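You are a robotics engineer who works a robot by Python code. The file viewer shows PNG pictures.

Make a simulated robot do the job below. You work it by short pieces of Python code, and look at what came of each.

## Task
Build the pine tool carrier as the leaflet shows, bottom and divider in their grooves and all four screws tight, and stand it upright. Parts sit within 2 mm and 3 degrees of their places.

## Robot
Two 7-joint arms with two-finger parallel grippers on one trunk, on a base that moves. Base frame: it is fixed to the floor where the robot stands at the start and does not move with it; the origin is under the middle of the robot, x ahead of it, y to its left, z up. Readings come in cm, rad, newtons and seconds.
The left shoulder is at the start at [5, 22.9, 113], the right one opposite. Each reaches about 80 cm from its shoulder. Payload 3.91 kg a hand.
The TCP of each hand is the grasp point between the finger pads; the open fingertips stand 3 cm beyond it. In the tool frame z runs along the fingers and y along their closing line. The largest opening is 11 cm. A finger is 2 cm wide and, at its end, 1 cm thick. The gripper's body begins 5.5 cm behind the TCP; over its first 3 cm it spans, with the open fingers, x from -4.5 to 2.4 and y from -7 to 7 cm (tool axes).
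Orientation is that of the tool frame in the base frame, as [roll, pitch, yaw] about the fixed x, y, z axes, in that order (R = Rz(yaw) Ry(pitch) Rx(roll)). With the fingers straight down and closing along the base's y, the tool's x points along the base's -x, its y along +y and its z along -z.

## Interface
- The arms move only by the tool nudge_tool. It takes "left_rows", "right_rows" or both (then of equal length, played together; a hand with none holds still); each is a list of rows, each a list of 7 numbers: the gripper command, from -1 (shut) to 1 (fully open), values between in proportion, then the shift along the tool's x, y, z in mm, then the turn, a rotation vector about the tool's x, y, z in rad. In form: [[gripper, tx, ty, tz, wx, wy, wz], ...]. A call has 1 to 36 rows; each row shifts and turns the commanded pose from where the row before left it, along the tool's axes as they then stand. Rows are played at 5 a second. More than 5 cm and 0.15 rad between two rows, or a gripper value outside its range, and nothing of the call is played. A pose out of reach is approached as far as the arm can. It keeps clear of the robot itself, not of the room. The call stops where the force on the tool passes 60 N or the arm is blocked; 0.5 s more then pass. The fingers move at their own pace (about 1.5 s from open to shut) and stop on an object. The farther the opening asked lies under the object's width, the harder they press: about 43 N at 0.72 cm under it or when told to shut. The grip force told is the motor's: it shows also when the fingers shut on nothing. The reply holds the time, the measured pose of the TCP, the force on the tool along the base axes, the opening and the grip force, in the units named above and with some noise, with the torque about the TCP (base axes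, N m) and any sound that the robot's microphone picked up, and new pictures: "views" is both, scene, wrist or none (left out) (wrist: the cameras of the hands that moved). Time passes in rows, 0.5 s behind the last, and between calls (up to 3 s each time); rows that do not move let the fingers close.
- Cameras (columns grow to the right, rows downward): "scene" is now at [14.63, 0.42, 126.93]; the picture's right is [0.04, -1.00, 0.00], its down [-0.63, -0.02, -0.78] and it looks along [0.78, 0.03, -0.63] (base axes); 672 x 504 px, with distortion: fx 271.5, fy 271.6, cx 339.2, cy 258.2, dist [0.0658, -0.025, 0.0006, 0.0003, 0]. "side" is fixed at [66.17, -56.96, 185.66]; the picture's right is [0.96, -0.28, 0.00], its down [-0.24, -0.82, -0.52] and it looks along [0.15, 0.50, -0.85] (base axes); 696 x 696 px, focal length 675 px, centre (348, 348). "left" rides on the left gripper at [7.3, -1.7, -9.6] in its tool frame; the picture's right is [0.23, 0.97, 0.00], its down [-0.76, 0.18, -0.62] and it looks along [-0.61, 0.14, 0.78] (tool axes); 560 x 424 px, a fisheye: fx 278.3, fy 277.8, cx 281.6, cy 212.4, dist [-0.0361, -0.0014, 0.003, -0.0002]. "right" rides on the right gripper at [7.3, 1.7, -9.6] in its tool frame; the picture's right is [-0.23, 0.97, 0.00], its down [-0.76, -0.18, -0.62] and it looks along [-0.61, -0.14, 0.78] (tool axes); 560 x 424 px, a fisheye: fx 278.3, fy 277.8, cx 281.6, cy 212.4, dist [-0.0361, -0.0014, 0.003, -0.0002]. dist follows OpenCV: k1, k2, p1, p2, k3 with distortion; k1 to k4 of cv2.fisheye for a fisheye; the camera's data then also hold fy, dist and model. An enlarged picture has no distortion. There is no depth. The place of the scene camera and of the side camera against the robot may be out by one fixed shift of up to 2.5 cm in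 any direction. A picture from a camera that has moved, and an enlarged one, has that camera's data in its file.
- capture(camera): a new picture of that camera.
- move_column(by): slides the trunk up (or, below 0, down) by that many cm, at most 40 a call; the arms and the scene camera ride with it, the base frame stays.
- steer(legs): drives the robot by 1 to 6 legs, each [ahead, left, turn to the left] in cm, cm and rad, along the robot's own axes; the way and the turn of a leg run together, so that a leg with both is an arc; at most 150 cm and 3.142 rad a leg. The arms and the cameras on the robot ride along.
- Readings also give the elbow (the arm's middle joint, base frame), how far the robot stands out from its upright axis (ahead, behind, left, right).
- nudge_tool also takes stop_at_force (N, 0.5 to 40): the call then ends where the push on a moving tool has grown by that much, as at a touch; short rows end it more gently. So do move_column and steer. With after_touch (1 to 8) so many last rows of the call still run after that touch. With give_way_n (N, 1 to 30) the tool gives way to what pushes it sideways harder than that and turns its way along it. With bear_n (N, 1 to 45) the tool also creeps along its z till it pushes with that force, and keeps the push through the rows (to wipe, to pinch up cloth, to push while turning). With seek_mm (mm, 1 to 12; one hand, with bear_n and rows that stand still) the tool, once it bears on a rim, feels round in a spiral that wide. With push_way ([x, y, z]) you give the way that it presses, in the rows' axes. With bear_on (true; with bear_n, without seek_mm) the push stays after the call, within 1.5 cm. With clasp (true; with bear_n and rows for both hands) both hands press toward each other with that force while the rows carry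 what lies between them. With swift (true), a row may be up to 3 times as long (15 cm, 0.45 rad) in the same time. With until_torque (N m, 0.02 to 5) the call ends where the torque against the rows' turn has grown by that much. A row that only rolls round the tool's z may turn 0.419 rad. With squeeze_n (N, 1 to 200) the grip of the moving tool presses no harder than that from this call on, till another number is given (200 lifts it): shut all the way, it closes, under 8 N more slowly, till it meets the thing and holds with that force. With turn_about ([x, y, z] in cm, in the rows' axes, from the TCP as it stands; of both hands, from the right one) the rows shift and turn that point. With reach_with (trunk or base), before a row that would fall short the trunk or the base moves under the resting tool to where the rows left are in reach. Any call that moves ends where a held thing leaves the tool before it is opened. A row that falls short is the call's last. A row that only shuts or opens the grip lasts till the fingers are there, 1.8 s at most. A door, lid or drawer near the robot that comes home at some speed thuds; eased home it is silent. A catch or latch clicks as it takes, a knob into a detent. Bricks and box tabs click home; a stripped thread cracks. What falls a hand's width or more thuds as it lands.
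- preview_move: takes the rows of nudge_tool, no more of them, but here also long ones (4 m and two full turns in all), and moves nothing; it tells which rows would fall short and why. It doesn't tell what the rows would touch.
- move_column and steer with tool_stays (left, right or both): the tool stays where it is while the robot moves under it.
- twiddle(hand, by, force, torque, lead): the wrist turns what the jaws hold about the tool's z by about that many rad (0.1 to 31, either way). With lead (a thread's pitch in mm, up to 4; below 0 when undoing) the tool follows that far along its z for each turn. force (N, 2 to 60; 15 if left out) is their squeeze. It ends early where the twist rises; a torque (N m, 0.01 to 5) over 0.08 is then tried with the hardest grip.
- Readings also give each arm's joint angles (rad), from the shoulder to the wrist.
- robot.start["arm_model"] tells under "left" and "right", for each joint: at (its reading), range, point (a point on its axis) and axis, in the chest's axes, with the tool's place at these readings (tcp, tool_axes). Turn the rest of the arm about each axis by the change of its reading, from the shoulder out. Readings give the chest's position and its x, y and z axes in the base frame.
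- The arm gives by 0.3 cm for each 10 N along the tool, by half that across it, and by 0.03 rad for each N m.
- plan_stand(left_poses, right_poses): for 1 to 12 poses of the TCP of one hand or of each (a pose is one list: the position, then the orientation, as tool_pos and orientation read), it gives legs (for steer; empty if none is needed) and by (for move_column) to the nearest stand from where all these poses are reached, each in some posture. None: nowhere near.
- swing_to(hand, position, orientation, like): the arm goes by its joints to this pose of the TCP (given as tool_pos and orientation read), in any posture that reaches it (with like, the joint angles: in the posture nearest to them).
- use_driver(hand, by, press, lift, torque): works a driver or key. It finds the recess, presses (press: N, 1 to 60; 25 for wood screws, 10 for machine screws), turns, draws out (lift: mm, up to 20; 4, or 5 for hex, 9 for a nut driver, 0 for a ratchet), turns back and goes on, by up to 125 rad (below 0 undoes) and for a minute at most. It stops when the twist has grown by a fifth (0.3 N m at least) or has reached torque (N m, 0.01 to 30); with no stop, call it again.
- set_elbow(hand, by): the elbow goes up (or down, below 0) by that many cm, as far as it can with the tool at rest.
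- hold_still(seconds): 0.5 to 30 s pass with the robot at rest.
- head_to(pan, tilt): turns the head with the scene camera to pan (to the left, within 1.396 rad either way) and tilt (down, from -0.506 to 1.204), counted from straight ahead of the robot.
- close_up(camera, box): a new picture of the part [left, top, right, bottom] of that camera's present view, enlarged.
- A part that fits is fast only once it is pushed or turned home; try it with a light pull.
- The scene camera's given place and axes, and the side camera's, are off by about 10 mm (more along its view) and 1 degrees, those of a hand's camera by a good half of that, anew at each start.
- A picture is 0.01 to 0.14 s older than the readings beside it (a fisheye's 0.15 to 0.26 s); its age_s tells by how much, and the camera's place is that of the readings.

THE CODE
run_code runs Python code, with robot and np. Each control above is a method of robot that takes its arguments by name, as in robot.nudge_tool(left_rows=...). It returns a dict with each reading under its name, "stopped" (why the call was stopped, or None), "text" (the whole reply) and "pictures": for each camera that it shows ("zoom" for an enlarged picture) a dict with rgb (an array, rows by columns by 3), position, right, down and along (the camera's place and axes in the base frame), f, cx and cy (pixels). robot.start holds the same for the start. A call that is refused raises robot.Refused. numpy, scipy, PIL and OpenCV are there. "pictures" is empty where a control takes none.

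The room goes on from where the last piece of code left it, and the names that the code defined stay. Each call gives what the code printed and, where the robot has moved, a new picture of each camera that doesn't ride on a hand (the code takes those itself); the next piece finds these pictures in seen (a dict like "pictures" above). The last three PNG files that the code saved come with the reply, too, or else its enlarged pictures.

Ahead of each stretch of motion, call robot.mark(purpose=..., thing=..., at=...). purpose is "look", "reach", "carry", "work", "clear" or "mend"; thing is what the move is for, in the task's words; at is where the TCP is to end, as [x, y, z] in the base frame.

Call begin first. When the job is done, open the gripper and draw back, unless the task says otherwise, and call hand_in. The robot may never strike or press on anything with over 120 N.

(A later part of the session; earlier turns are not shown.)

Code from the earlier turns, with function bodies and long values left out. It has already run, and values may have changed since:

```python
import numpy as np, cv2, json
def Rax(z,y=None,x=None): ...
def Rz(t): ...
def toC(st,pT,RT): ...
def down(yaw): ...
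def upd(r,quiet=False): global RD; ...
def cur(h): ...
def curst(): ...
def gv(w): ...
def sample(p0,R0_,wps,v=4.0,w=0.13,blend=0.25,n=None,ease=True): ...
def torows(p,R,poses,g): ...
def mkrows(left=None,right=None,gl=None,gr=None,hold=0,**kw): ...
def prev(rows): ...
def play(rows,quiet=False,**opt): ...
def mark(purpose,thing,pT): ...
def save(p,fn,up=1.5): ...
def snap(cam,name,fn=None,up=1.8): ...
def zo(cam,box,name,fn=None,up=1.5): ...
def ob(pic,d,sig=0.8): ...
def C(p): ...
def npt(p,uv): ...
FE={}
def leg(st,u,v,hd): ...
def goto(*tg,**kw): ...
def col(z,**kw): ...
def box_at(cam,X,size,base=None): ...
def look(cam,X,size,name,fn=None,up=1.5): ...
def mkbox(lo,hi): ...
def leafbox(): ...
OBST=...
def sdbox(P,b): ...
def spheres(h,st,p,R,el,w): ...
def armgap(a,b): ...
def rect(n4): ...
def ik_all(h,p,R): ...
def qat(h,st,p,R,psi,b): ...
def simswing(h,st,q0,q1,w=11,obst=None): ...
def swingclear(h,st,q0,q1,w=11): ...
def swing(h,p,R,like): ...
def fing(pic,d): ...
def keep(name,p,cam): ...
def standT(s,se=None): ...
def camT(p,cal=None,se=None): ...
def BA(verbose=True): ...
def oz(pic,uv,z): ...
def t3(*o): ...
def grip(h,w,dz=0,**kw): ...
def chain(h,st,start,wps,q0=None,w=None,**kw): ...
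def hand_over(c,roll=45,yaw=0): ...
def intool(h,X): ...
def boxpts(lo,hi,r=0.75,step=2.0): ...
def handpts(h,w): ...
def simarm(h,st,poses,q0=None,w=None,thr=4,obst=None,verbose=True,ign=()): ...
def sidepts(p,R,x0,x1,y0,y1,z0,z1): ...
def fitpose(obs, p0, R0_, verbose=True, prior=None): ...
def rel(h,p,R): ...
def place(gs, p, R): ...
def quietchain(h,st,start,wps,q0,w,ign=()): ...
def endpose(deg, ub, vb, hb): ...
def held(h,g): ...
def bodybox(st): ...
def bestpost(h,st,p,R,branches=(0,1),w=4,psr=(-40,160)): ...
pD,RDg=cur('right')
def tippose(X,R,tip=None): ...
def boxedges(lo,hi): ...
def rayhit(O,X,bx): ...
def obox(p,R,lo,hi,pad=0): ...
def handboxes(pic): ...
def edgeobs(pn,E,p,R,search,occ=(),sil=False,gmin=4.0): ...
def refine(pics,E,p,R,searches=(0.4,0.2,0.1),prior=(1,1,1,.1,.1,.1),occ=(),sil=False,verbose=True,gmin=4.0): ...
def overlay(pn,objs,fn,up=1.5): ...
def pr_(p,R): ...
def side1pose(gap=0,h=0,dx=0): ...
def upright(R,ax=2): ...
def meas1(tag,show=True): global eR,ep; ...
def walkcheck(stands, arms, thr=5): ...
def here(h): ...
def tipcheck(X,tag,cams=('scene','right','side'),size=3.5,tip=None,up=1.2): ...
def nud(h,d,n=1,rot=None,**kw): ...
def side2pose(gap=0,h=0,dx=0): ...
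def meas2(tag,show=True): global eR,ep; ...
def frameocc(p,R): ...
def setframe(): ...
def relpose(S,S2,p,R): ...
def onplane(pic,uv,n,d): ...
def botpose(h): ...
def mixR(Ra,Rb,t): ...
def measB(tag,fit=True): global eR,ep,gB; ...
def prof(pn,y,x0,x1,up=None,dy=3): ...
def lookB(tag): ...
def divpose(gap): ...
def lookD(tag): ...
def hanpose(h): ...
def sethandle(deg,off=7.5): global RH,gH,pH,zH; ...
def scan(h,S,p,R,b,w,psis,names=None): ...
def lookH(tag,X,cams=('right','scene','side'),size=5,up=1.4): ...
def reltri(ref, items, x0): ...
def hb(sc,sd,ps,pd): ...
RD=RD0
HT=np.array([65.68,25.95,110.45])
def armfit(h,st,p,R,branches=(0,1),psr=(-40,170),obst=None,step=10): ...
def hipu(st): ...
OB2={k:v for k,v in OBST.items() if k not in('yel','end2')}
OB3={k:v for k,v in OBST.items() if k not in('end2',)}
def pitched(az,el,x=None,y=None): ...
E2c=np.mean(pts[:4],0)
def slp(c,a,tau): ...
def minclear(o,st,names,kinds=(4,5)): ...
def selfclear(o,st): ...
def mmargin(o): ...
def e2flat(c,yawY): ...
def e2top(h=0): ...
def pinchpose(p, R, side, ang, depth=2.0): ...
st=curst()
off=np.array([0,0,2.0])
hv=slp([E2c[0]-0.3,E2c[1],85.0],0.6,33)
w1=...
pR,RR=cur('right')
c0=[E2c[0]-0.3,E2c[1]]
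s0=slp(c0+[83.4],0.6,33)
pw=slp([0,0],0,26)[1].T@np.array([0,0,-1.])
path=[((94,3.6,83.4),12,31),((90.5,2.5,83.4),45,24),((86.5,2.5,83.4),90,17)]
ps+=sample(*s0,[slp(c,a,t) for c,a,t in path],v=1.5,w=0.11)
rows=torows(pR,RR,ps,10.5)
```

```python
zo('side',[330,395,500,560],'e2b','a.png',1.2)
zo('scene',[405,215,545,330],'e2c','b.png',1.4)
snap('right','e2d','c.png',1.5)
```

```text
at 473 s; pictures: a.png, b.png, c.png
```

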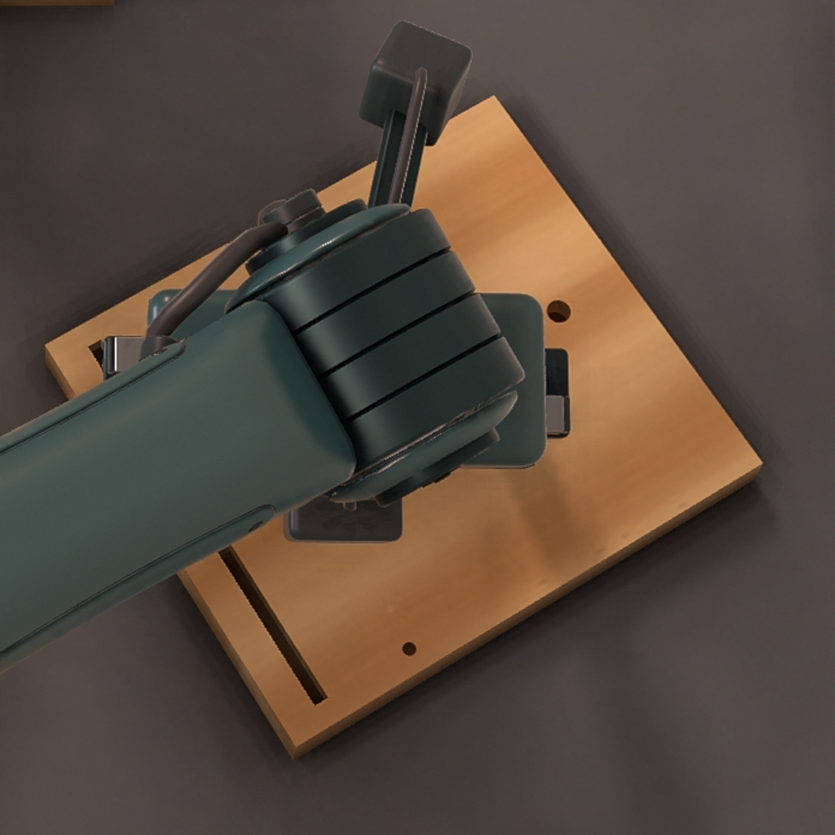

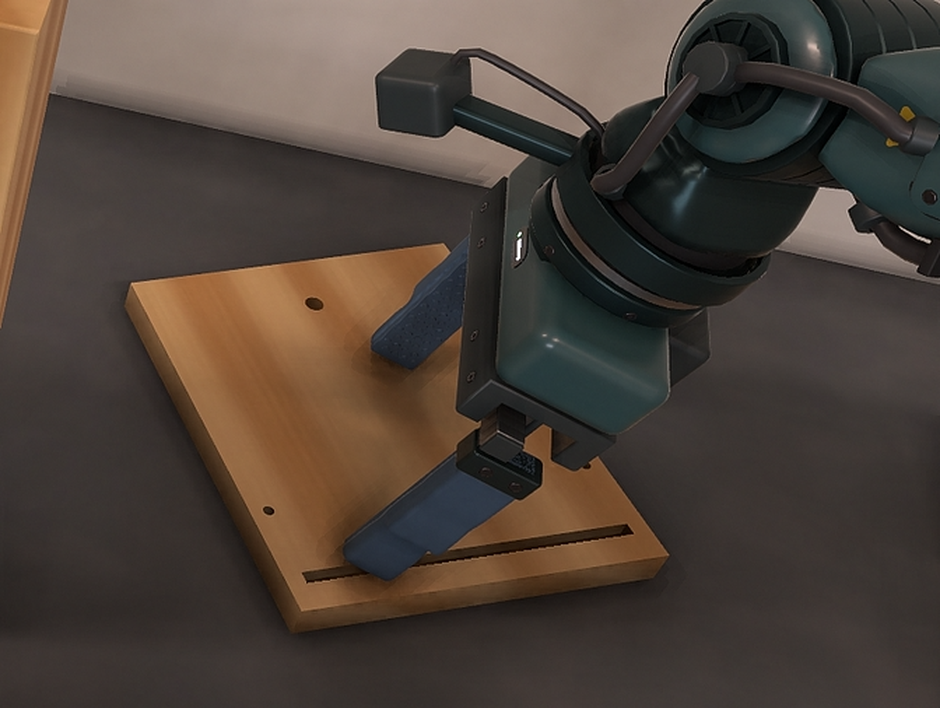

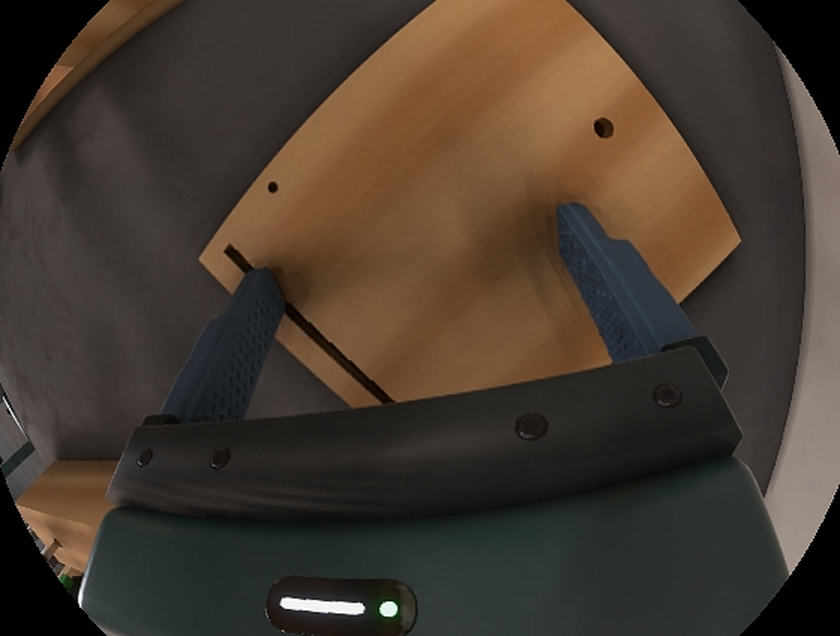

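```python
pts=np.array([oz('e2b',uv,83.5) for uv in [(45,346),(495,96),(762,464),(296,743)]]);print(np.round(pts,2))
c1=pts.mean(0);y1=np.degrees(np.arctan2(*((pts[1]-pts[0]+pts[2]-pts[3])[[1,0]])));print(c1,y1)
from scipy.optimize import minimize
def r2(a): return np.array([[np.cos(a),-np.sin(a)],[np.sin(a),np.cos(a)]])
def slide(b,path,ratio,imb,N=12.,half=5.6,mode='corner',sub=1):
    # b=(x,y,yawY); path of (x,y,yaw) of the contact middle; fingers at +-half along the hand's y
    b=np.array(b,float)
    if mode=='corner': K=np.array([[sx*8.75,sy*7.5] for sx in(-1,1) for sy in(-1,1)])
    else: K=np.array([[sx*8.75,sy*7.5] for sx in(-.8,-.4,0,.4,.8) for sy in(-.8,-.4,0,.4,.8)])
    out=[]
    for h0,h1 in zip(path[:-1],path[1:]):
        F0=np.array([h0[:2]+s*half*np.array([-np.sin(h0[2]),np.cos(h0[2])]) for s in(1,-1)]);F1=np.array([h1[:2]+s*half*np.array([-np.sin(h1[2]),np.cos(h1[2])]) for s in(1,-1)])
        Nf=N*np.array([0.5+imb,0.5-imb]);loc=(F0-b[:2])@r2(b[2]);m=(Nf[:,None]*loc).sum(0)
        Nk=np.maximum((N+2)/len(K)+K@(m/(K**2).sum(0)),0);Nk*=(N+2)/Nk.sum();Kw=K@r2(b[2]).T;rf=F0-b[:2]
        def D(x):
            vk=x[:2]+x[2]/10*np.c_[-Kw[:,1],Kw[:,0]];vf=x[:2]+x[2]/10*np.c_[-rf[:,1],rf[:,0]]-(F1-F0)
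            return ratio*(Nk*np.sqrt((vk**2).sum(1)+1e-4)).sum()+(Nf*np.sqrt((vf**2).sum(1)+1e-4)).sum()
        x=minimize(D,np.r_[(F1-F0).mean(0),0],method='BFGS').x;b=b+[x[0],x[1],x[2]/10];out.append((b.copy(),(F1-b[:2])@r2(b[2])))
    return out
def hp(wps,n=20):
    w=np.array(wps,float);w[:,2]=np.radians(w[:,2]);t=np.linspace(0,len(w)-1,n+1);return np.stack([np.interp(t,np.arange(len(w)),w[:,k]) for k in range(3)],1)
P1=hp([(96.2,4.2,0.6),(94,3.6,12),(90.5,2.5,45),(86.7,2.5,90)],18)
for mode in('corner','area'):
  for ratio in(0.4,0.5,0.65,0.8):
    for imb in(-0.25,0,0.25):
        o_=slide([96.52,4.18,np.radians(0.65)],P1,ratio,imb,mode=mode);b=o_[-1][0];print(mode,ratio,imb,np.round(b[:2],1),round(np.degrees(b[2])))
```

```text
[[ 78.21   5.44  83.5 ]
 [ 93.34  14.29  83.5 ]
 [100.86   1.35  83.5 ]
 [ 85.77  -7.34  83.5 ]]
[89.54  3.43 83.5 ] 30.136006441950144
corner 0.4 -0.25 [89.2  7.2] 37
corner 0.4 0 [87.5  5. ] 62
corner 0.4 0.25 [86.5  0.4] 64
corner 0.5 -0.25 [89.4  7.3] 34
corner 0.5 0 [89.2  6.3] 37
corner 0.5 0.25 [86.3 -0.1] 58
corner 0.65 -0.25 [90.1  7.3] 30
corner 0.65 0 [90.6  6.5] 28
corner 0.65 0.25 [90.2  4.5] 30
corner 0.8 -0.25 [95.2  3.9] 1
corner 0.8 0 [94.1  4.9] 9
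corner 0.8 0.25 [93.   5.6] 16
area 0.4 -0.25 [86.7  4.3] 75
area 0.4 0 [86.9  2.9] 88
area 0.4 0.25 [87.2  2.7] 88
area 0.5 -0.25 [87.7  6. ] 57
area 0.5 0 [86.9  3. ] 86
area 0.5 0.25 [87.2  2.7] 88
area 0.65 -0.25 [88.8  6.8] 44
area 0.65 0 [87.5  4.6] 69
area 0.65 0.25 [87.2  2.8] 87
area 0.8 -0.25 [93.2  5.8] 18
area 0.8 0 [89.2  6.4] 49
area 0.8 0.25 [87.7  4.8] 66
at 473 s; pictures: none, as the robot has not moved
```

```python
b1=[c1[0],c1[1],np.radians(y1)]
def show(tag,P,b=b1,N=20,cases=((0.62,0.15),(0.62,-0.1),(0.7,0.1),(0.55,0.0))):
    s=''
    for ratio,imb in cases:
        o_=slide(b,P,ratio,imb,N=N);bb=o_[-1][0];mx=np.max([np.abs(l).max(0) for _,l in o_],0)
        s+=' | %s %d loc%s'%(np.round(bb[:2],1),np.degrees(bb[2]),np.round(mx,1))
    print(tag,s)
show('stay',hp([(86.7,2.5,90),(81,3,125),(76,4,160)],14))
show('stay slow',hp([(86.7,2.5,90),(81,3,115),(76,4,140)],14))
show('arc',hp([(86.7,2.5,90),(82,-2,115),(77,-1,135),(75,5,155)],16))
for a0 in (90,120):
  for da in (55,75):
    show('recentre %d %d'%(a0,da),hp([(89.3,3.4,a0),(83.5,4,a0+da/2),(78,5.5,a0+da)],14))
    show('recentre arc %d %d'%(a0,da),hp([(89.3,3.4,a0),(85,-1,a0+da/3),(79,0,a0+2*da/3),(78,6,a0+da)],16))
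```

```text
stay  | [80.5  4.8] 67 loc[8.  4.1] | [79.5  5.7] 75 loc[8.1 3.4] | [80.6  4.7] 65 loc[8.1 4.4] | [79.4  5.8] 76 loc[8.1 3.5]
stay slow  | [78.7  5.7] 67 loc[8.  3.5] | [77.9  6.6] 74 loc[8.  3.5] | [78.9  5.6] 65 loc[8.1 3.6] | [77.8  6.6] 75 loc[8.  3.5]
arc  | [76.9  7.6] 84 loc[8.  3.5] | [75.6  8.2] 87 loc[8.4 3.2] | [77.4  7.3] 79 loc[8.2 3.3] | [75.7  8.1] 92 loc[8.  3.4]
recentre 90 55  | [79.6  4.6] 67 loc[5.7 3. ] | [78.9  5.4] 76 loc[5.3 2.9] | [79.7  4.6] 65 loc[5.6 3. ] | [78.9  5.4] 76 loc[5.3 3. ]
recentre arc 90 55  | [78.8  5.8] 76 loc[5.2 2.9] | [78.2  6.3] 81 loc[5.3 2.8] | [79.   5.7] 73 loc[5.4 2.9] | [78.3  6.2] 83 loc[5.2 2.9]
recentre 90 75  | [81.6  3.6] 63 loc[5.8 5.1] | [80.6  4.8] 71 loc[5.7 3.1] | [81.9  4. ] 60 loc[6.  5.5] | [80.7  4.6] 72 loc[5.7 3.2]
recentre arc 90 75  | [79.8  5.6] 85 loc[5.7 2.9] | [77.9  6.4] 92 loc[5.8 2.7] | [79.7  5.8] 80 loc[5.9 2.7] | [78.4  6.2] 99 loc[5.3 2.9]
recentre 120 55  | [81.   4.8] 55 loc[6.  5.6] | [79.6  5.5] 70 loc[6. 3.] | [81.4  4.5] 50 loc[6.  6.4] | [79.5  5.5] 71 loc[6.  2.7]
recentre arc 120 55  | [79.   6.2] 76 loc[6.  1.7] | [78.3  6.2] 82 loc[6.  0.5] | [79.2  6.1] 74 loc[6.  2.2] | [78.3  6.3] 83 loc[5.9 0.5]
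recentre 120 75  | [83.3  4.6] 51 loc[6.  9.2] | [81.6  5.8] 67 loc[6.1 6.6] | [83.6  4.5] 47 loc[6.1 9.5] | [81.7  5.6] 68 loc[6.  6.7]
recentre arc 120 75  | [79.9  6.5] 85 loc[6.  3.8] | [78.6  6.4] 95 loc[6.  1.6] | [80.2  6.5] 81 loc[6.1 4.4] | [78.6  6.4] 97 loc[6.  1.4]
at 473 s; pictures: none, as the robot has not moved
```

```python
show('End1 case',hp([(76.7,29.4,90),(75.3,22.2,114),(73.8,3.3,180)],20),b=[76.7,29.4,0],N=12)
def sweep(o_):
    m={}
    for b,_ in o_:
        Pc=np.array([[x,y] for x in np.linspace(-8.75,8.75,8) for y in(-7.5,7.5)]+[[x,y] for x in(-8.75,8.75) for y in np.linspace(-7.5,7.5,7)])@r2(b[2]).T+b[:2];Pc=np.c_[Pc,np.full(len(Pc),82.8)]
        for n in('block','end1','rack','spacers'): m[n]=min(m.get(n,99),round(float(sdbox(Pc,OBST[n]).min()),1))
    return m
cands={'A':[(86.7,2.5,90),(82.5,-3,115),(77.5,-2,137),(76,4.5,162)],'B':[(86.7,2.5,90),(83,-4,116),(78,-3.5,140),(76,4,168)],'C':[(86.7,2.5,90),(83,-4,118),(78.5,-3.5,143),(77,4,175)]}
for k,w in cands.items():
    P=hp(w,18);show(k,P);print('   ',sweep(slide(b1,P,0.62,0.1,N=20)),sweep(slide(b1,P,0.5,0.0,N=20)))
st=curst();pR,RR=cur('right')
wB=[slp((83,-4),116,8),slp((78,-3.5),140,0),slp((76,4),168,0)]
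o,e,q=chain('right',st,(pR,RR),wB,w=10.5,ign=[('end2','finger'),('table','finger')],thr=6)
```

```text
End1 case  | [73.8  3.8] 85 loc[6.1 0.5] | [72.2  3.9] 72 loc[5.6 3.4] | [72.9  4.1] 76 loc[6.  2.4] | [73.6  3.7] 86 loc[5.9 0.6]
A  | [77.6  7.3] 90 loc[8.  3.5] | [76.1  7.8] 92 loc[8.5 3.2] | [78.   7.1] 85 loc[8.3 3.3] | [76.4  7.6] 98 loc[8.  3.4]
    {'block': 1.1, 'end1': 2.2, 'rack': 6.9, 'spacers': 9.6} {'block': 1.0, 'end1': 1.4, 'rack': 6.9, 'spacers': 8.0}
B  | [77.4  6.9] 96 loc[8.1 3.5] | [75.8  7.3] 97 loc[8.6 3.1] | [77.6  6.9] 91 loc[8.4 3.2] | [76.1  7.1] 103 loc[8.1 3.4]
    {'block': 1.8, 'end1': 2.1, 'rack': 6.0, 'spacers': 9.0} {'block': 1.7, 'end1': 1.0, 'rack': 6.0, 'spacers': 7.7}
C  | [78.5  7. ] 99 loc[8.1 3.4] | [76.6  7.3] 99 loc[8.8 3.1] | [78.3  7.1] 95 loc[8.6 3.2] | [77.   7.1] 107 loc[8.1 3.3]
    {'block': 2.5, 'end1': 2.0, 'rack': 6.1, 'spacers': 9.8} {'block': 2.4, 'end1': 0.6, 'rack': 6.1, 'spacers': 8.3}
right n 14 end q [ 1.24  0.63 -1.72  1.45 -1.81  1.21 -1.77] el [ 63. -21. 117.] psi 97 min margin 0.80 maxstep 0.10 {('yel', 'forearm'): (1.7, 12), ('block', 'finger'): (4.2, 9), ('block', 'body'): (4.7, 9)}
at 473 s; pictures: none, as the robot has not moved
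```

```python
pR,RR=cur('right')
wB=[slp((83.5,-4,83.6),116,7),slp((79,-3.5,83.55),140,0),slp((77.5,3.8,83.55),165,0)]
ps=sample(pR,RR,wB,v=1.4,w=0.1);ps=[(pR,RR)]*2+ps
rows=torows(pR,RR,ps,10.5);print(len(rows));prev({'right_rows':rows})
pw=slp([0,0],0,4)[1].T@np.array([0,0,-1.])
mark('work','end panel',ps[-1][0])
r=upd(robot.nudge_tool(right_rows=rows,bear_n=20,push_way=[float(x) for x in pw]))
print(ps[-1][0])
```

```text
20
preview: every row is in reach
t 477.1 stopped: None | stand [ 23.2   9.5  15.4 125.6]
 L p[ 47.23  49.53 119.04] z[0.422, -0.473, -0.773] x[0.484, -0.604, 0.633] w0.87 g0.1 F[-0.01  0.41  0.3 ] M[-0.01  0.01 -0.01]
    q[ 1.55  1.76 -1.26  2.17  2.17 -1.27  2.42] el[ 10.  62. 126.]
 R p[77.07  3.5  86.39] z[0.002, -0.001, -1.0] x[-0.965, 0.262, -0.002] w10.43 g0.1 F[ 1.61 -9.53 22.7 ] M[ 0.25 -0.06 -0.29]
    q[ 1.27  0.61 -1.76  1.38 -1.76  1.18 -1.77] el[ 63. -20. 117.]
  > right joints allow a turn about the tool's z of: [4.887, -1.222]
[76.92  3.96 86.55]
at 477 s; pictures: scene, side
```

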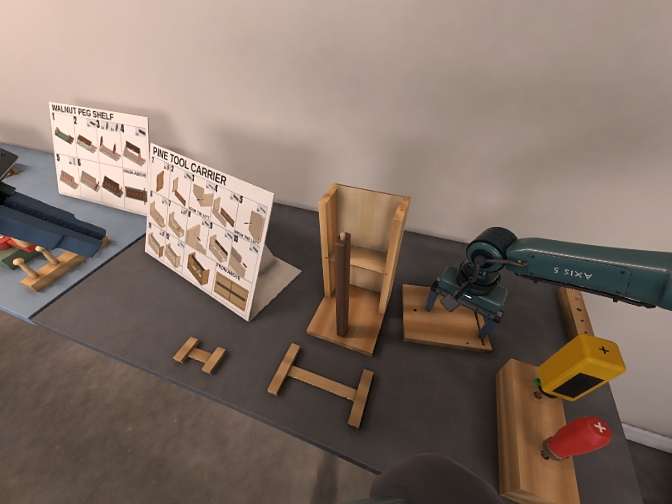

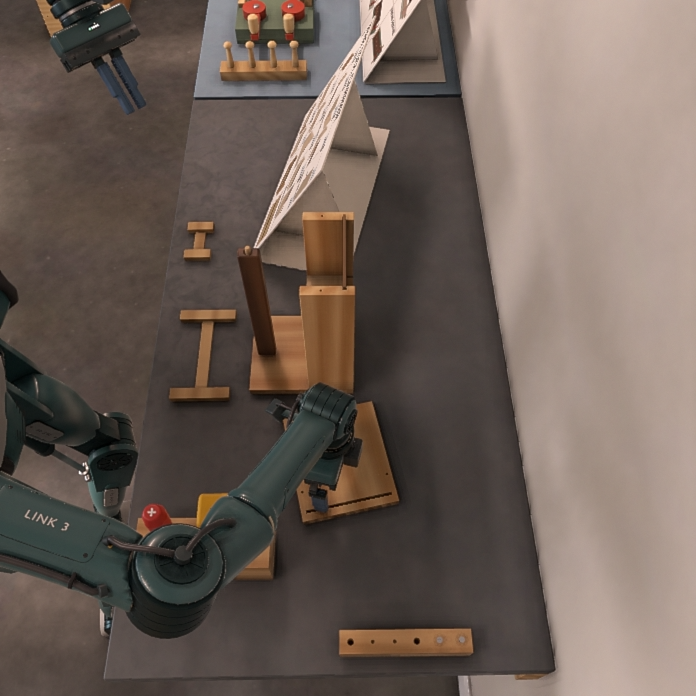

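```python
zo('side',[270,385,420,535],'e2e','a.png',1.2)
zo('scene',[385,255,525,365],'e2f','b.png',1.4)
```

```text
at 477 s; pictures: a.png, b.png
```

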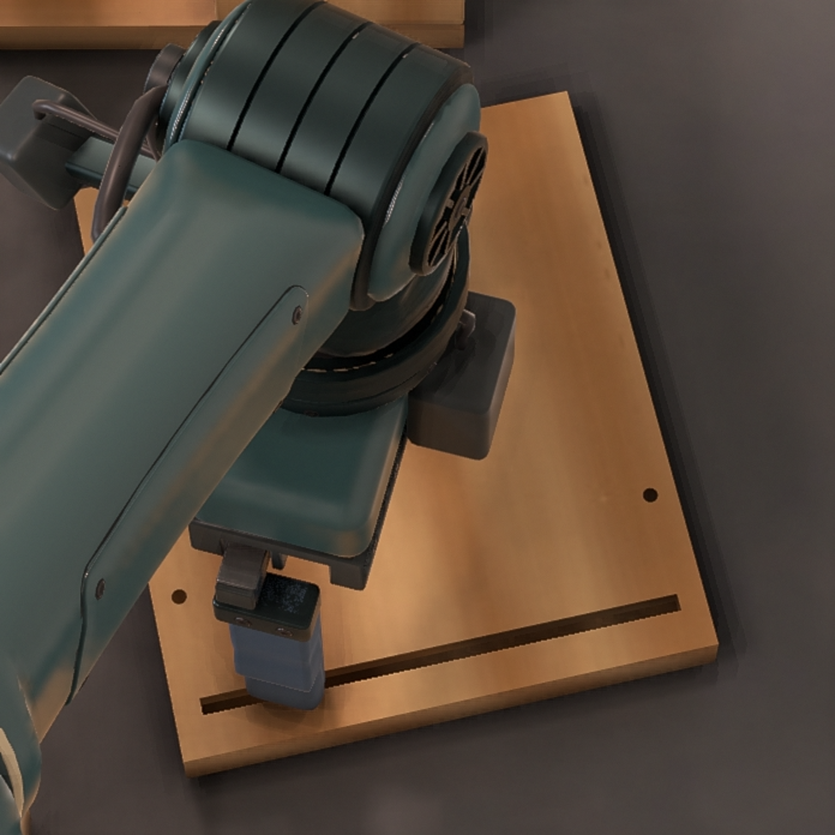

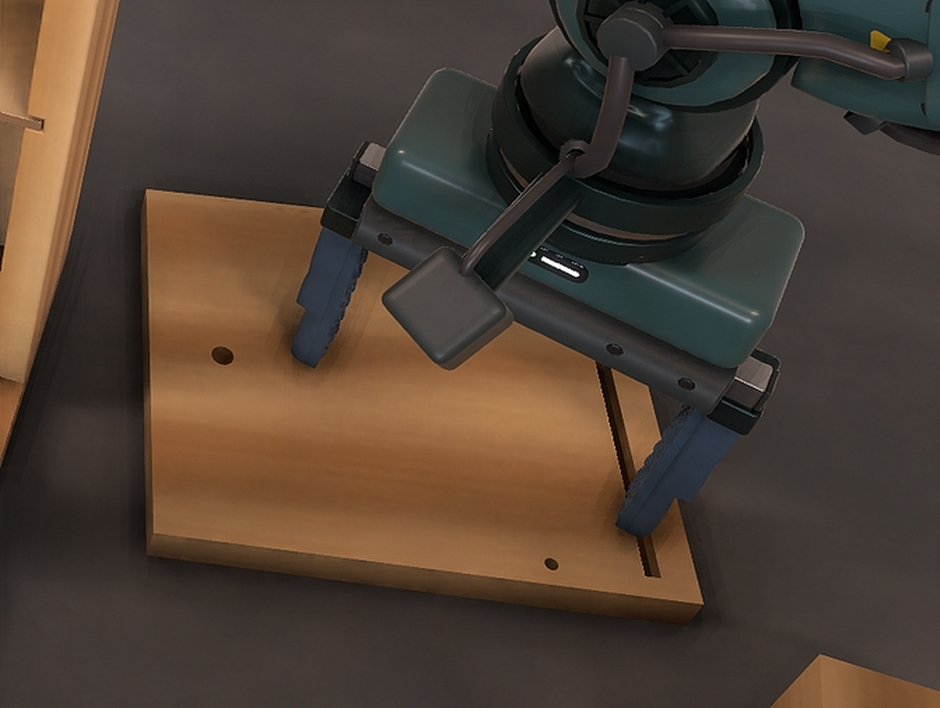

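```python
pts=np.array([oz('e2e',uv,83.5) for uv in [(183,762),(717,645),(567,91)]]);print(np.round(pts,2))
pts2=np.array([oz('e2f',uv,83.5) for uv in [(703,603),(146,189),(153,533)]]);print(np.round(pts2,2))
c2=(pts[0]+pts[2])/2;y2=np.degrees(np.arctan2(*((pts[2]-pts[1])[[1,0]])));print(c2,y2)
b2=[c2[0],c2[1],np.radians(y2)]
for nm,w in {'straight':[(77.07,3.5,165),(46.5,3.7,165)],'turn':[(77.07,3.5,165),(73,3.7,155),(46.5,3.7,155)]}.items():
    P=hp(w,24);show(nm,P,b=b2,N=14);print(sweep(slide(b2,P,0.62,0.1,N=14)))
def gpinch(p,R,loc,beta):
    # TCP at board coords loc; fingers point along +X turned toward -Y by beta; tool y = -Z
    b=np.radians(beta);z=R@np.array([np.cos(b),-np.sin(b),0]);return p+R@np.array([loc[0],loc[1],0.75]),Rax(z,y=-R[:,2])
for yb in (90,100):
 for beta in (30,45):
  p0,R0_=e2flat((47.5,7),yb);pp,Rp=gpinch(p0,R0_,(-6,14.5),beta);g=(Rp.T@(p0-pp),Rp.T@R0_);pf,Rf=place(g,*e2top(2))
  print(yb,beta,np.round(pp,1),np.round(Rp[:,2],2),np.round(Rp[:,0],2),'->',np.round(pf,1),np.round(Rf[:,2],2),np.round(Rf[:,0],2))
  for S in [(-7,10,15.4,125.6),(-7,10,15.4,120)]: print('  ',S,armfit('left',S,pp-8*Rp[:,2],Rp,obst=OB3),armfit('left',S,pp,Rp,obst=OB3))
  for S in [(23,16,20,126),(15,16,15,126),(10,14,15,126)]: print('  ',S,armfit('left',S,pf,Rf,obst=OB3),armfit('right',S,np.array([65.3,25.2,114.8]),pitched(60,65),obst=OB3))
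```

```text
[[72.73 -3.98 83.5 ]
 [87.35 -0.8  83.5 ]
 [83.66 16.32 83.5 ]]
[[72.68 -4.   83.5 ]
 [83.56 16.26 83.5 ]
 [68.9  13.05 83.5 ]]
[78.19  6.17 83.5 ] 102.15721587246352
straight  | [47.9  6.4] 101 loc[7.4 4.4] | [47.9  6.4] 101 loc[7.4 4.4] | [48.   6.3] 101 loc[7.4 4.5] | [47.8  6.4] 101 loc[7.4 4.4]
{'block': 1.1, 'end1': 2.2, 'rack': 16.5, 'spacers': 1.0}
turn  | [48.3  6.1] 92 loc[7.4 4.5] | [48.4  6.1] 94 loc[7.3 4.9] | [48.4  6.1] 93 loc[7.3 4.8] | [48.3  6.1] 92 loc[7.4 4.5]
{'block': 1.8, 'end1': 2.8, 'rack': 16.3, 'spacers': 2.2}
90 30 [41.5 12.8 82.8] [ 0.87 -0.5   0.  ] [-0.5  -0.87  0.  ] -> [ 66.1  32.  113.2] [ 0.5  -0.87  0.  ] [0.87 0.5  0.  ]
   (-7, 10, 15.4, 125.6) (0.52, 100, 1, 21.3) (0.5, 100, 1, 14.4)
   (-7, 10, 15.4, 120) (0.59, 100, 1, 21.3) (0.63, 90, 1, 14.4)
   (23, 16, 20, 126) (0.67, 40, 1, 13.8) (0.44, 90, 1, 13.7)
   (15, 16, 15, 126) (0.92, 50, 1, 13.8) (0.79, 110, 1, 16.7)
   (10, 14, 15, 126) (1.01, 80, 1, 13.8) (0.82, 110, 1, 16.7)
90 45 [41.5 12.8 82.8] [ 0.71 -0.71  0.  ] [-0.71 -0.71  0.  ] -> [ 66.1  32.  113.2] [ 0.7  -0.71  0.  ] [0.71 0.7  0.  ]
   (-7, 10, 15.4, 125.6) (0.7, 100, 1, 17.0) (0.53, 100, 1, 11.4)
   (-7, 10, 15.4, 120) (0.74, 90, 1, 17.0) (0.67, 90, 1, 11.4)
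   (23, 16, 20, 126) (0.49, 110, 1, 15.8) (0.44, 90, 1, 13.7)
   (15, 16, 15, 126) (0.72, 100, 1, 15.8) (0.79, 110, 1, 16.7)
   (10, 14, 15, 126) (0.96, 60, 1, 15.8) (0.82, 110, 1, 16.7)
100 30 [40.6 11.6 82.8] [ 0.94 -0.34  0.  ] [-0.34 -0.94  0.  ] -> [ 66.1  32.  113.2] [ 0.5  -0.87  0.  ] [0.87 0.5  0.  ]
   (-7, 10, 15.4, 125.6) (0.39, 110, 1, 24.2) (0.44, 100, 1, 16.7)
   (-7, 10, 15.4, 120) (0.39, 100, 1, 24.2) (0.55, 90, 1, 16.7)
   (23, 16, 20, 126) (0.67, 40, 1, 13.8) (0.44, 90, 1, 13.7)
   (15, 16, 15, 126) (0.92, 50, 1, 13.8) (0.79, 110, 1, 16.7)
   (10, 14, 15, 126) (1.01, 80, 1, 13.8) (0.82, 110, 1, 16.7)
100 45 [40.6 11.6 82.8] [ 0.82 -0.57  0.  ] [-0.57 -0.82  0.  ] -> [ 66.1  32.  113.2] [ 0.7  -0.71  0.  ] [0.71 0.7  0.  ]
   (-7, 10, 15.4, 125.6) (0.54, 100, 1, 20.9) (0.51, 100, 1, 14.4)
   (-7, 10, 15.4, 120) (0.61, 100, 1, 20.9) (0.64, 90, 1, 14.4)
   (23, 16, 20, 126) (0.49, 110, 1, 15.8) (0.44, 90, 1, 13.7)
   (15, 16, 15, 126) (0.72, 100, 1, 15.8) (0.79, 110, 1, 16.7)
   (10, 14, 15, 126) (0.96, 60, 1, 15.8) (0.82, 110, 1, 16.7)
at 477 s; pictures: none, as the robot has not moved
```

```python
pR,RR=cur('right')
ps=sample(pR,RR,[(pR+[-4,0.0,0],Rz(np.radians(-9))@RR)],v=1.2,w=0.05)
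rows=torows(pR,RR,ps,10.5);print(len(rows))
mark('work','end panel',np.array([46.8,3.7,86.4]))
r=upd(robot.nudge_tool(right_rows=rows,bear_n=14,bear_on=True),quiet=True)
print(cur('right')[0],RD['right_force'])
r=upd(robot.set_elbow(hand='right',by=6))
S0=curst();walkcheck([S0,(S0[0]-26.3,S0[1],S0[2],S0[3])],{'right':here('right'),'left':here('left')},thr=6)
```

```text
6
[72.98  3.98 86.46] [4.9, -1.1, 11.8]
t 479.9 stopped: None | stand [ 23.4   9.5  15.4 125.8]
 L p[ 47.33  49.6  119.07] z[0.421, -0.474, -0.773] x[0.485, -0.603, 0.633] w0.87 g0.0 F[-1.04  0.01 -0.4 ] M[0.02 0.03 0.01]
    q[ 1.55  1.76 -1.27  2.18  2.17 -1.26  2.41] el[ 11.  62. 126.]
 R p[72.95  3.98 86.46] z[0.005, -0.003, -1.0] x[-0.922, 0.388, -0.006] w10.44 g0.1 F[ 4.25  1.13 13.6 ] M[ 0.01 -0.03  0.13]
    q[ 1.53  0.55 -2.19  1.55 -1.61  0.93 -1.45] el[ 64. -18. 124.]
walk {('right', 'table'): (1.5, 'finger', 0), ('right', 'block'): (2.4, 'finger', 8), ('right', 'yel'): (1.7, 'forearm', 2), 'hip umax': (41.8, 0), ('right', 'red'): (2.8, 'body', 8)}
at 480 s; pictures: scene, side
```

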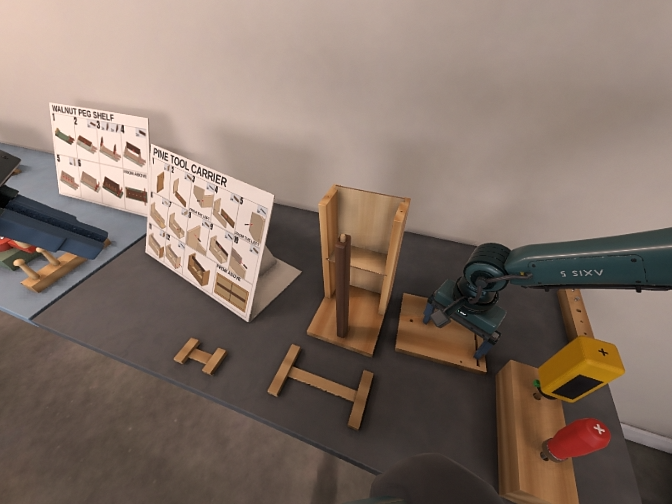

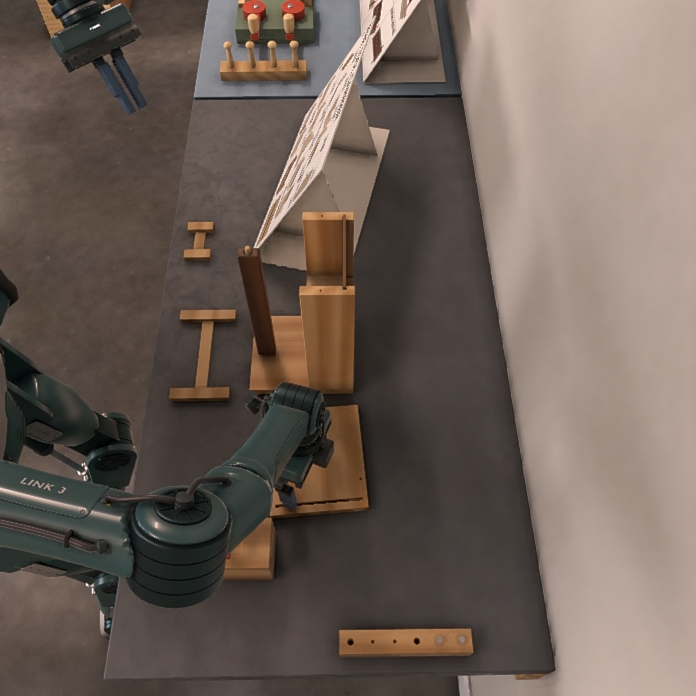

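```python
zo('scene',[375,265,525,385],'e2g','b.png',1.4)
```

```text
at 480 s; pictures: b.png
```

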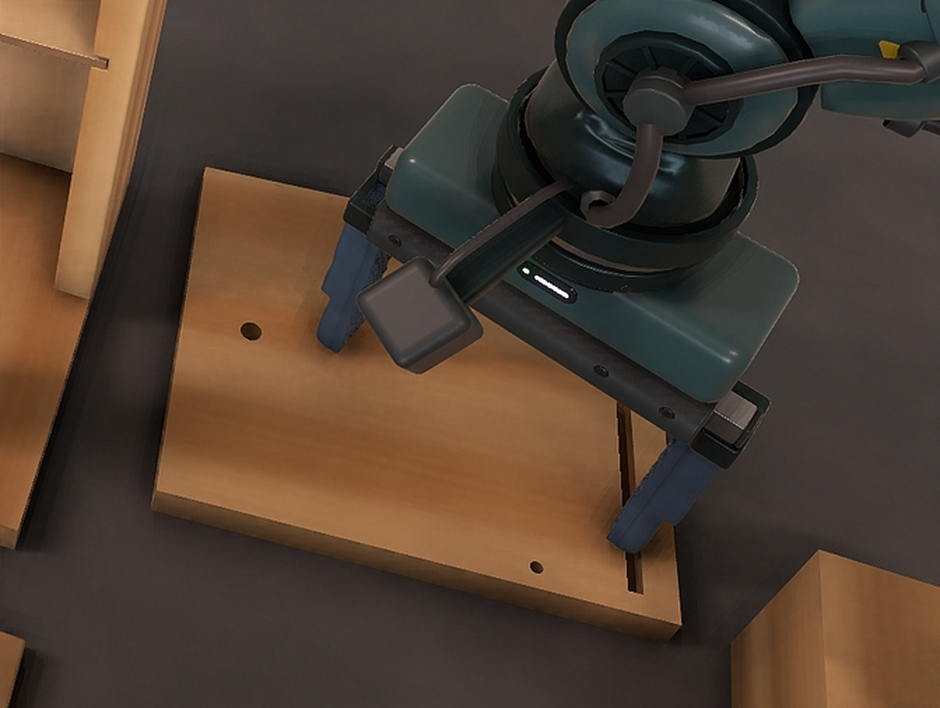

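```python
pts=np.array([oz('e2g',uv,83.5) for uv in [(681,625),(206,168),(155,490)]]);print(np.round(pts,2))
c3=(pts[0]+pts[1])/2;y3=np.degrees(np.arctan2(*((pts[2]-pts[0])[[1,0]])));print(c3,y3,FE['k_nl'],FE['k_fl'])
S0=curst();du=48.1-c3[0];dv=6.45-c3[1];print(du,dv)
if abs(dv)<0.8:
    mark('work','end panel',cur('right')[0]+[du,dv,0])
    r=goto((S0[0]+du,S0[1]+dv,S0[2]),stop_at_force=25)
```

```text
[[67.64 -3.01 83.5 ]
 [81.08 15.6  83.5 ]
 [66.19 14.41 83.5 ]]
[74.36  6.29 83.5 ] 94.75194917686014 [49.48 -5.04 88.96] [68.44 -4.98 88.96]
-26.259667770437538 0.15637420393820634
t 485.8 stopped: None | stand [ -2.9   9.8  14.9 125.8]
 L p[ 21.24  49.69 118.86] z[0.416, -0.477, -0.774] x[0.48, -0.608, 0.633] w0.87 g0.0 F[ 0.03 -0.82  0.2 ] M[ 0.02 -0.01 -0.05]
    q[ 1.55  1.76 -1.27  2.18  2.17 -1.26  2.41] el[-16.  62. 126.]
 R p[46.39  3.88 86.5 ] z[-0.0, -0.0, -1.0] x[-0.918, 0.397, -0.0] w10.44 g0.0 F[ 0.15 -0.89 14.1 ] M[-0.    0.07  0.01]
    q[ 1.53  0.56 -2.19  1.56 -1.61  0.93 -1.45] el[ 38. -19. 124.]
at 486 s; pictures: scene, side
```

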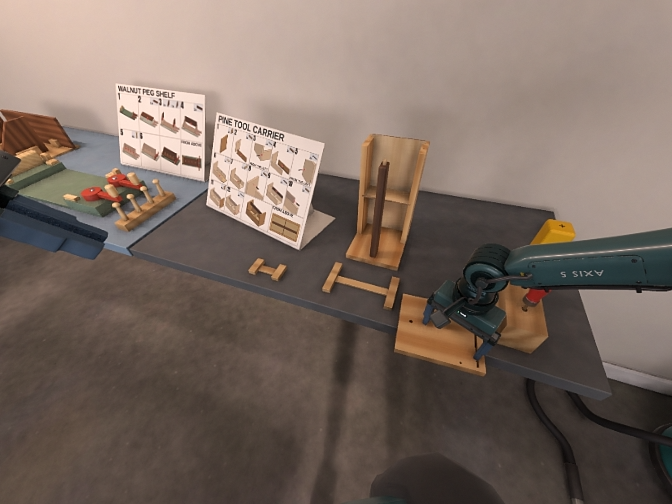

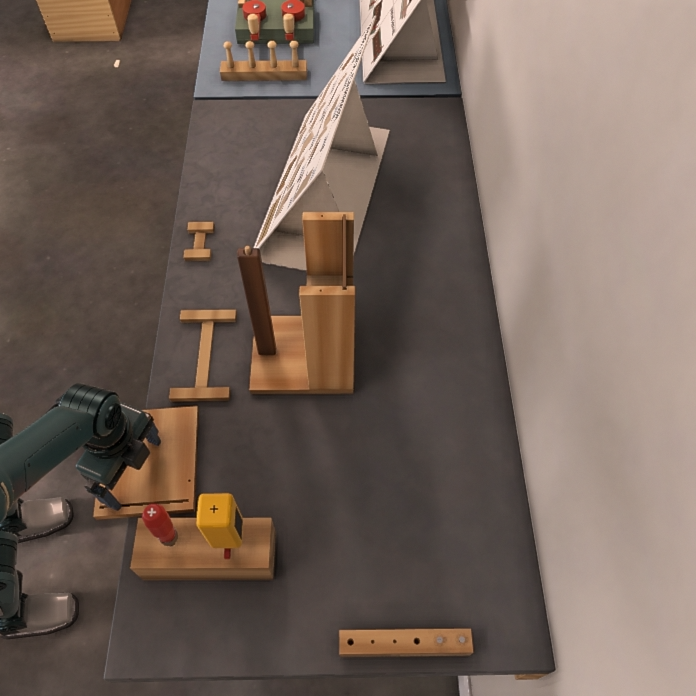

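```python
zo('scene',[375,270,515,390],'e2h','a.png',1.4)
zo('side',[80,390,220,530],'e2i','b.png',1.2)
```

```text
at 486 s; pictures: a.png, b.png
```

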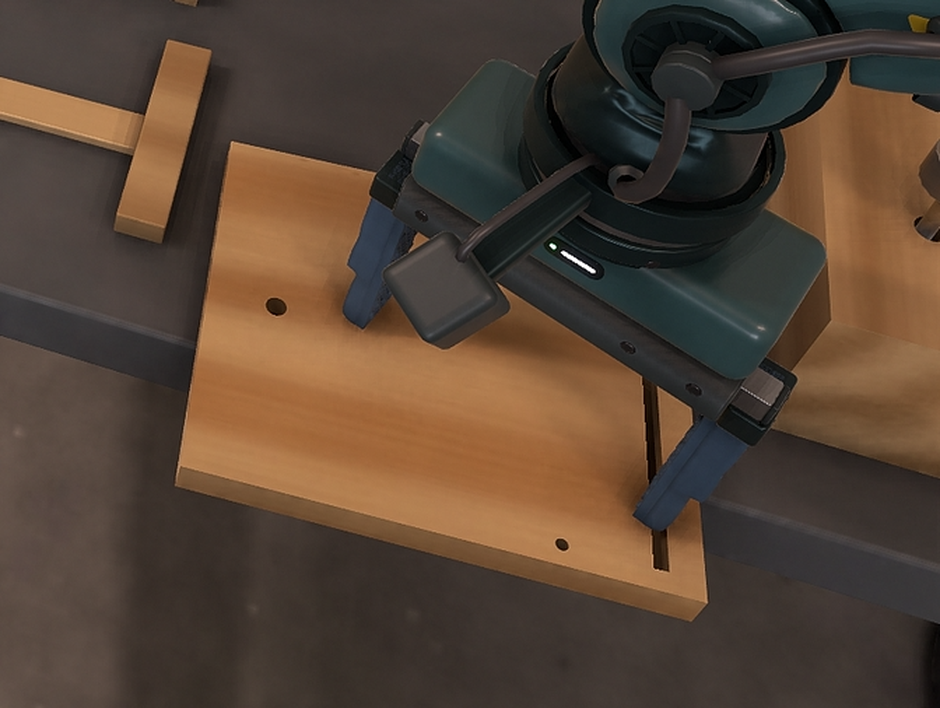

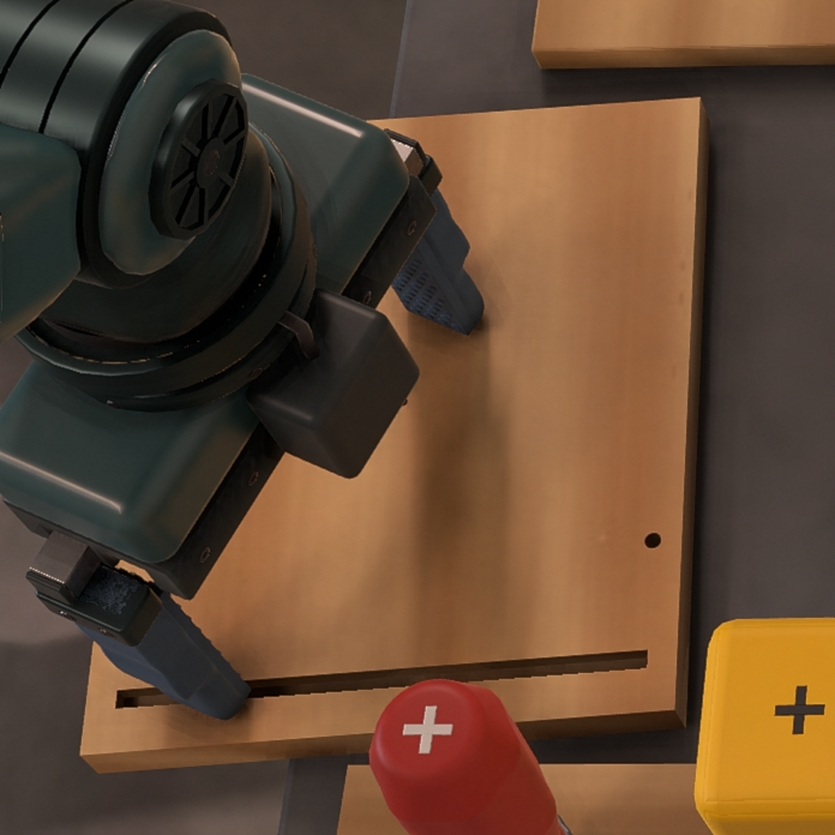

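```python
pa=np.array([oz('e2h',uv,83.5) for uv in [(708,602),(231,141),(179,465)]]);pb=np.array([oz('e2i',uv,83.5) for uv in [(80,753),(700,97),(675,710)]]);print(np.round(pa,2),np.round(pb,2))
print('edge',oz('e2h',(0,284),82),oz('e2h',(190,342),82),oz('e2h',(930,566),82),oz('e2i',(400,50),82),oz('e2i',(285,800),82))
c4=(pa[0]+pa[1]+pb[0]+pb[1])/4;y4=np.mean([np.degrees(np.arctan2(*((pa[2]-pa[0])[[1,0]]))),np.degrees(np.arctan2(*((pb[1]-pb[2])[[1,0]])))]);print(c4,y4)
E2p,E2R=e2flat(c4,y4)
OBST['end2']=obox(E2p,E2R,[-7.5,0,0],[7.5,17.5,1.5])
st=curst();pL,RL=cur('left');print(RD['left_joint angles'])
pp,Rp=gpinch(E2p,E2R,(-6,14.5),45);print(pp,Rp[:,2],pp+3*Rp[:,2]+Rp[:,0],pp+3*Rp[:,2]-Rp[:,0])
for nm,Rq in (('camright',Rp),('camleft',Rp@Rz(np.pi))):
    for P_ in (pp-8*Rp[:,2],pp):
        Q,m,el=ik_all('left',*toC(st,P_,Rq))
        print(nm,[(psi,b,np.round(Q[psi+180,b],1).tolist(),round(m[psi+180,b],2)) for psi in (70,100) for b in (0,1)])
```

```text
[[40.95 -2.99 83.5 ]
 [54.6  15.56 83.5 ]
 [39.67 14.49 83.5 ]] [[41.04 -2.92 83.5 ]
 [54.71 15.56 83.5 ]
 [55.98 -1.89 83.5 ]]
edge [45.6  22.77 82.  ] [45.63 15.16 82.  ] [ 45.8  -10.69  82.  ] [45.68 17.85 82.  ] [45.94 -3.69 82.  ]
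[47.82  6.3  83.5 ] 94.18500614387015
[1.55, 1.761, -1.267, 2.178, 2.168, -1.26, 2.414]
[41.42 11.6  82.75] [ 0.76 -0.65  0.  ] [43.04  8.88 82.75] [44.35 10.4  82.75]
camright [(70, 0, [0.4, 0.4, -1.3, 1.4, -2.4, -0.5, -1.8], np.float64(0.45)), (70, 1, [0.4, 0.4, -1.3, 1.4, 0.7, 0.5, 1.4], np.float64(0.85)), (100, 0, [0.7, 0.4, -1.9, 1.4, -1.8, -0.8, -2.0], np.float64(0.65)), (100, 1, [0.7, 0.4, -1.9, 1.4, 1.4, 0.8, 1.1], np.float64(0.65))]
camright [(70, 0, [0.5, 0.2, -1.4, 1.1, -2.3, -0.5, -1.8], np.float64(0.52)), (70, 1, [0.5, 0.2, -1.4, 1.1, 0.8, 0.5, 1.4], np.float64(0.62)), (100, 0, [0.8, 0.2, -1.9, 1.1, -1.7, -0.8, -2.0], np.float64(0.6)), (100, 1, [0.8, 0.2, -1.9, 1.1, 1.4, 0.8, 1.2], np.float64(0.6))]
camleft [(70, 0, [0.4, 0.4, -1.3, 1.4, -2.4, -0.5, 1.4], np.float64(0.45)), (70, 1, [0.4, 0.4, -1.3, 1.4, 0.7, 0.5, -1.8], np.float64(0.85)), (100, 0, [0.7, 0.4, -1.9, 1.4, -1.8, -0.8, 1.1], np.float64(0.65)), (100, 1, [0.7, 0.4, -1.9, 1.4, 1.4, 0.8, -2.0], np.float64(0.65))]
camleft [(70, 0, [0.5, 0.2, -1.4, 1.1, -2.3, -0.5, 1.4], np.float64(0.52)), (70, 1, [0.5, 0.2, -1.4, 1.1, 0.8, 0.5, -1.8], np.float64(0.62)), (100, 0, [0.8, 0.2, -1.9, 1.1, -1.7, -0.8, 1.2], np.float64(0.6)), (100, 1, [0.8, 0.2, -1.9, 1.1, 1.4, 0.8, -2.0], np.float64(0.6))]
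at 486 s; pictures: none, as the robot has not moved
```

```python
g2=(Rp.T@(E2p-pp),Rp.T@E2R);pf,Rf=place(g2,*e2top(0))
OB4={k:v for k,v in OBST.items() if k not in('end2',)}
OB5={k:v for k,v in OB4.items() if k!='yel'}
for S in [(23,16,20,128),(22,14,22,128),(23,12,22,128),(22,16,25,128),(24,14,18,128),(21,14,28,128)]:
    print(S,round(hipu(S),1),'Lplace',armfit('left',S,pf,Rf,obst=OB4,branches=(1,)),'Rpress',armfit('right',S,np.array([65.7,26,115.]),down(100),obst=OB4,branches=(1,)))
    print('    drv',armfit('right',S,pD,RDg,obst=OB5,branches=(1,)),armfit('right',S,pD+[0,0,8],RDg,obst=OB5,branches=(1,)),[armfit('right',S,p,R,branches=(1,),psr=(40,180),obst=OB2) for p,R in tk_.values()] if 'tk_' in globals() else [armfit('right',S,p,R,branches=(1,),psr=(40,180),obst=OB2) for p,R in [(np.array([94.76,-21,104.]),down(100)),(np.array([75.93,19.26,133.2]),down(120)),(np.array([75.95,32.72,133.2]),down(120))]])
    print('    Lhandle',[armfit('left',S,np.array([65.,26,97.]),pitched(az,0),obst=OB4) for az in (0,-15)],armfit('left',S,np.array([77,26,97.6]),down(0),obst={'t':OBST['table'],'l':OBST['leaf']}))
```

```text
(23, 16, 20, 128) 42.7 Lplace (0.56, 40, 1, 15.7) Rpress (0.59, 130, 1, 16.5)
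    drv (0.25, 80, 1, 12.6) (0.2, 70, 1, 19.3) [(-9,), (0.34, 130, 1, 25.7), (0.24, 160, 1, 25.7)]
    Lhandle [(0.44, 90, 0, 8.2), (0.59, 100, 1, 8.1)] (0.11, 100, 1, 12.4)
(22, 14, 22, 128) 42.3 Lplace (0.64, 100, 1, 15.7) Rpress (0.58, 130, 1, 16.5)
    drv (0.25, 80, 1, 12.6) (0.2, 70, 1, 19.3) [(-9,), (0.33, 130, 1, 25.8), (0.17, 160, 1, 25.6)]
    Lhandle [(0.55, 100, 0, 8.2), (0.64, 100, 1, 8.1)] (-0.04, 90, 1, 13.3)
(23, 12, 22, 128) 43.3 Lplace (0.62, 100, 1, 15.7) Rpress (0.63, 130, 1, 16.5)
    drv (0.21, 90, 1, 12.6) (0.16, 70, 1, 19.3) [(0.42, 100, 1, 8.2), (0.35, 140, 1, 25.2), (-9,)]
    Lhandle [(0.54, 100, 0, 8.2), (0.64, 100, 1, 8.1)] (0.15, 100, 1, 12.8)
(22, 16, 25, 128) 43.1 Lplace (0.67, 100, 1, 15.7) Rpress (0.61, 120, 1, 16.5)
    drv (0.23, 70, 1, 12.2) (0.18, 60, 1, 18.2) [(-9,), (0.3, 130, 1, 25.5), (0.3, 150, 1, 25.5)]
    Lhandle [(0.5, 90, 1, 8.2), (0.63, 100, 1, 8.1)] (-9,)
(24, 14, 18, 128) 43.2 Lplace (0.51, 40, 1, 15.7) Rpress (0.66, 130, 1, 16.5)
    drv (0.23, 60, 1, 11.1) (0.17, 80, 1, 20.0) [(0.25, 40, 1, 8.2), (0.37, 140, 1, 25.4), (0.11, 140, 1, 24.5)]
    Lhandle [(0.41, 90, 0, 8.2), (0.55, 100, 1, 8.1)] (0.3, 100, 1, 11.7)
(21, 14, 28, 128) 42.8 Lplace (0.78, 60, 1, 15.7) Rpress (0.62, 120, 1, 16.5)
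    drv (0.23, 60, 1, 11.5) (0.17, 60, 1, 18.3) [(-9,), (0.31, 120, 1, 25.4), (0.25, 150, 1, 25.4)]
    Lhandle [(0.59, 90, 1, 8.2), (0.65, 100, 1, 8.1)] (-9,)
at 486 s; pictures: none, as the robot has not moved
```

```python
res=[]
TK=[('right',np.array([94.76,-21,103.5]),down(100),OB2),('right',np.array([75.95,32.72,133.4]),down(120),OB2),('right',pD+[0,0,7],RDg,OB5),('right',np.array([75.93,19.26,133.4]),down(120),OB2),('left',pf,Rf,OB4),('left',np.array([65.,26,97.]),pitched(-15,0),OB4)]
for u in (23,24.5,26,27.5):
  for v in (12,14,16,18,20):
    for hd in (16,20,24,28):
      for z in (125.8,128):
        S=(u,v,hd,z)
        if hipu(S)>47.5: continue
        sc=[]
        for h,p,R,ob in TK:
            a=armfit(h,S,p,R,branches=(1,),psr=(40,180),obst=ob,step=15);sc.append(a[0])
            if a[0]<0.08: break
        if len(sc)==len(TK): res.append((min(sc),S,round(hipu(S),1),sc))
res.sort(key=lambda x:-x[0])
for r_ in res[:14]: print(r_)
```

```text
(0.16, (23, 16, 24, 128), np.float64(43.8), [0.27, 0.28, 0.16, 0.35, 0.62, 0.61])
(0.15, (24.5, 16, 20, 128), np.float64(44.2), [0.39, 0.27, 0.15, 0.34, 0.5, 0.49])
(0.15, (24.5, 18, 20, 128), np.float64(44.2), [0.17, 0.29, 0.15, 0.36, 0.49, 0.45])
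(0.15, (24.5, 20, 24, 128), np.float64(45.3), [0.3, 0.37, 0.15, 0.29, 0.54, 0.41])
(0.15, (26, 18, 16, 125.8), np.float64(44.6), [0.36, 0.25, 0.15, 0.33, 0.34, 0.33])
(0.15, (26, 18, 16, 128), np.float64(44.6), [0.32, 0.29, 0.15, 0.33, 0.38, 0.33])
(0.14, (23, 12, 24, 128), np.float64(43.8), [0.51, 0.17, 0.14, 0.33, 0.66, 0.64])
(0.14, (23, 14, 24, 128), np.float64(43.8), [0.42, 0.23, 0.14, 0.35, 0.63, 0.63])
(0.14, (23, 18, 28, 125.8), np.float64(44.8), [0.38, 0.3, 0.14, 0.26, 0.63, 0.56])
(0.14, (23, 18, 28, 128), np.float64(44.8), [0.34, 0.3, 0.14, 0.31, 0.67, 0.56])
(0.14, (24.5, 16, 20, 125.8), np.float64(44.2), [0.42, 0.22, 0.14, 0.28, 0.46, 0.49])
(0.14, (24.5, 20, 24, 125.8), np.float64(45.3), [0.35, 0.3, 0.14, 0.24, 0.5, 0.41])
(0.14, (26, 16, 16, 128), np.float64(44.6), [0.45, 0.22, 0.14, 0.36, 0.4, 0.36])
(0.13, (23, 14, 24, 125.8), np.float64(43.8), [0.45, 0.17, 0.13, 0.29, 0.6, 0.64])
at 486 s; pictures: none, as the robot has not moved
```

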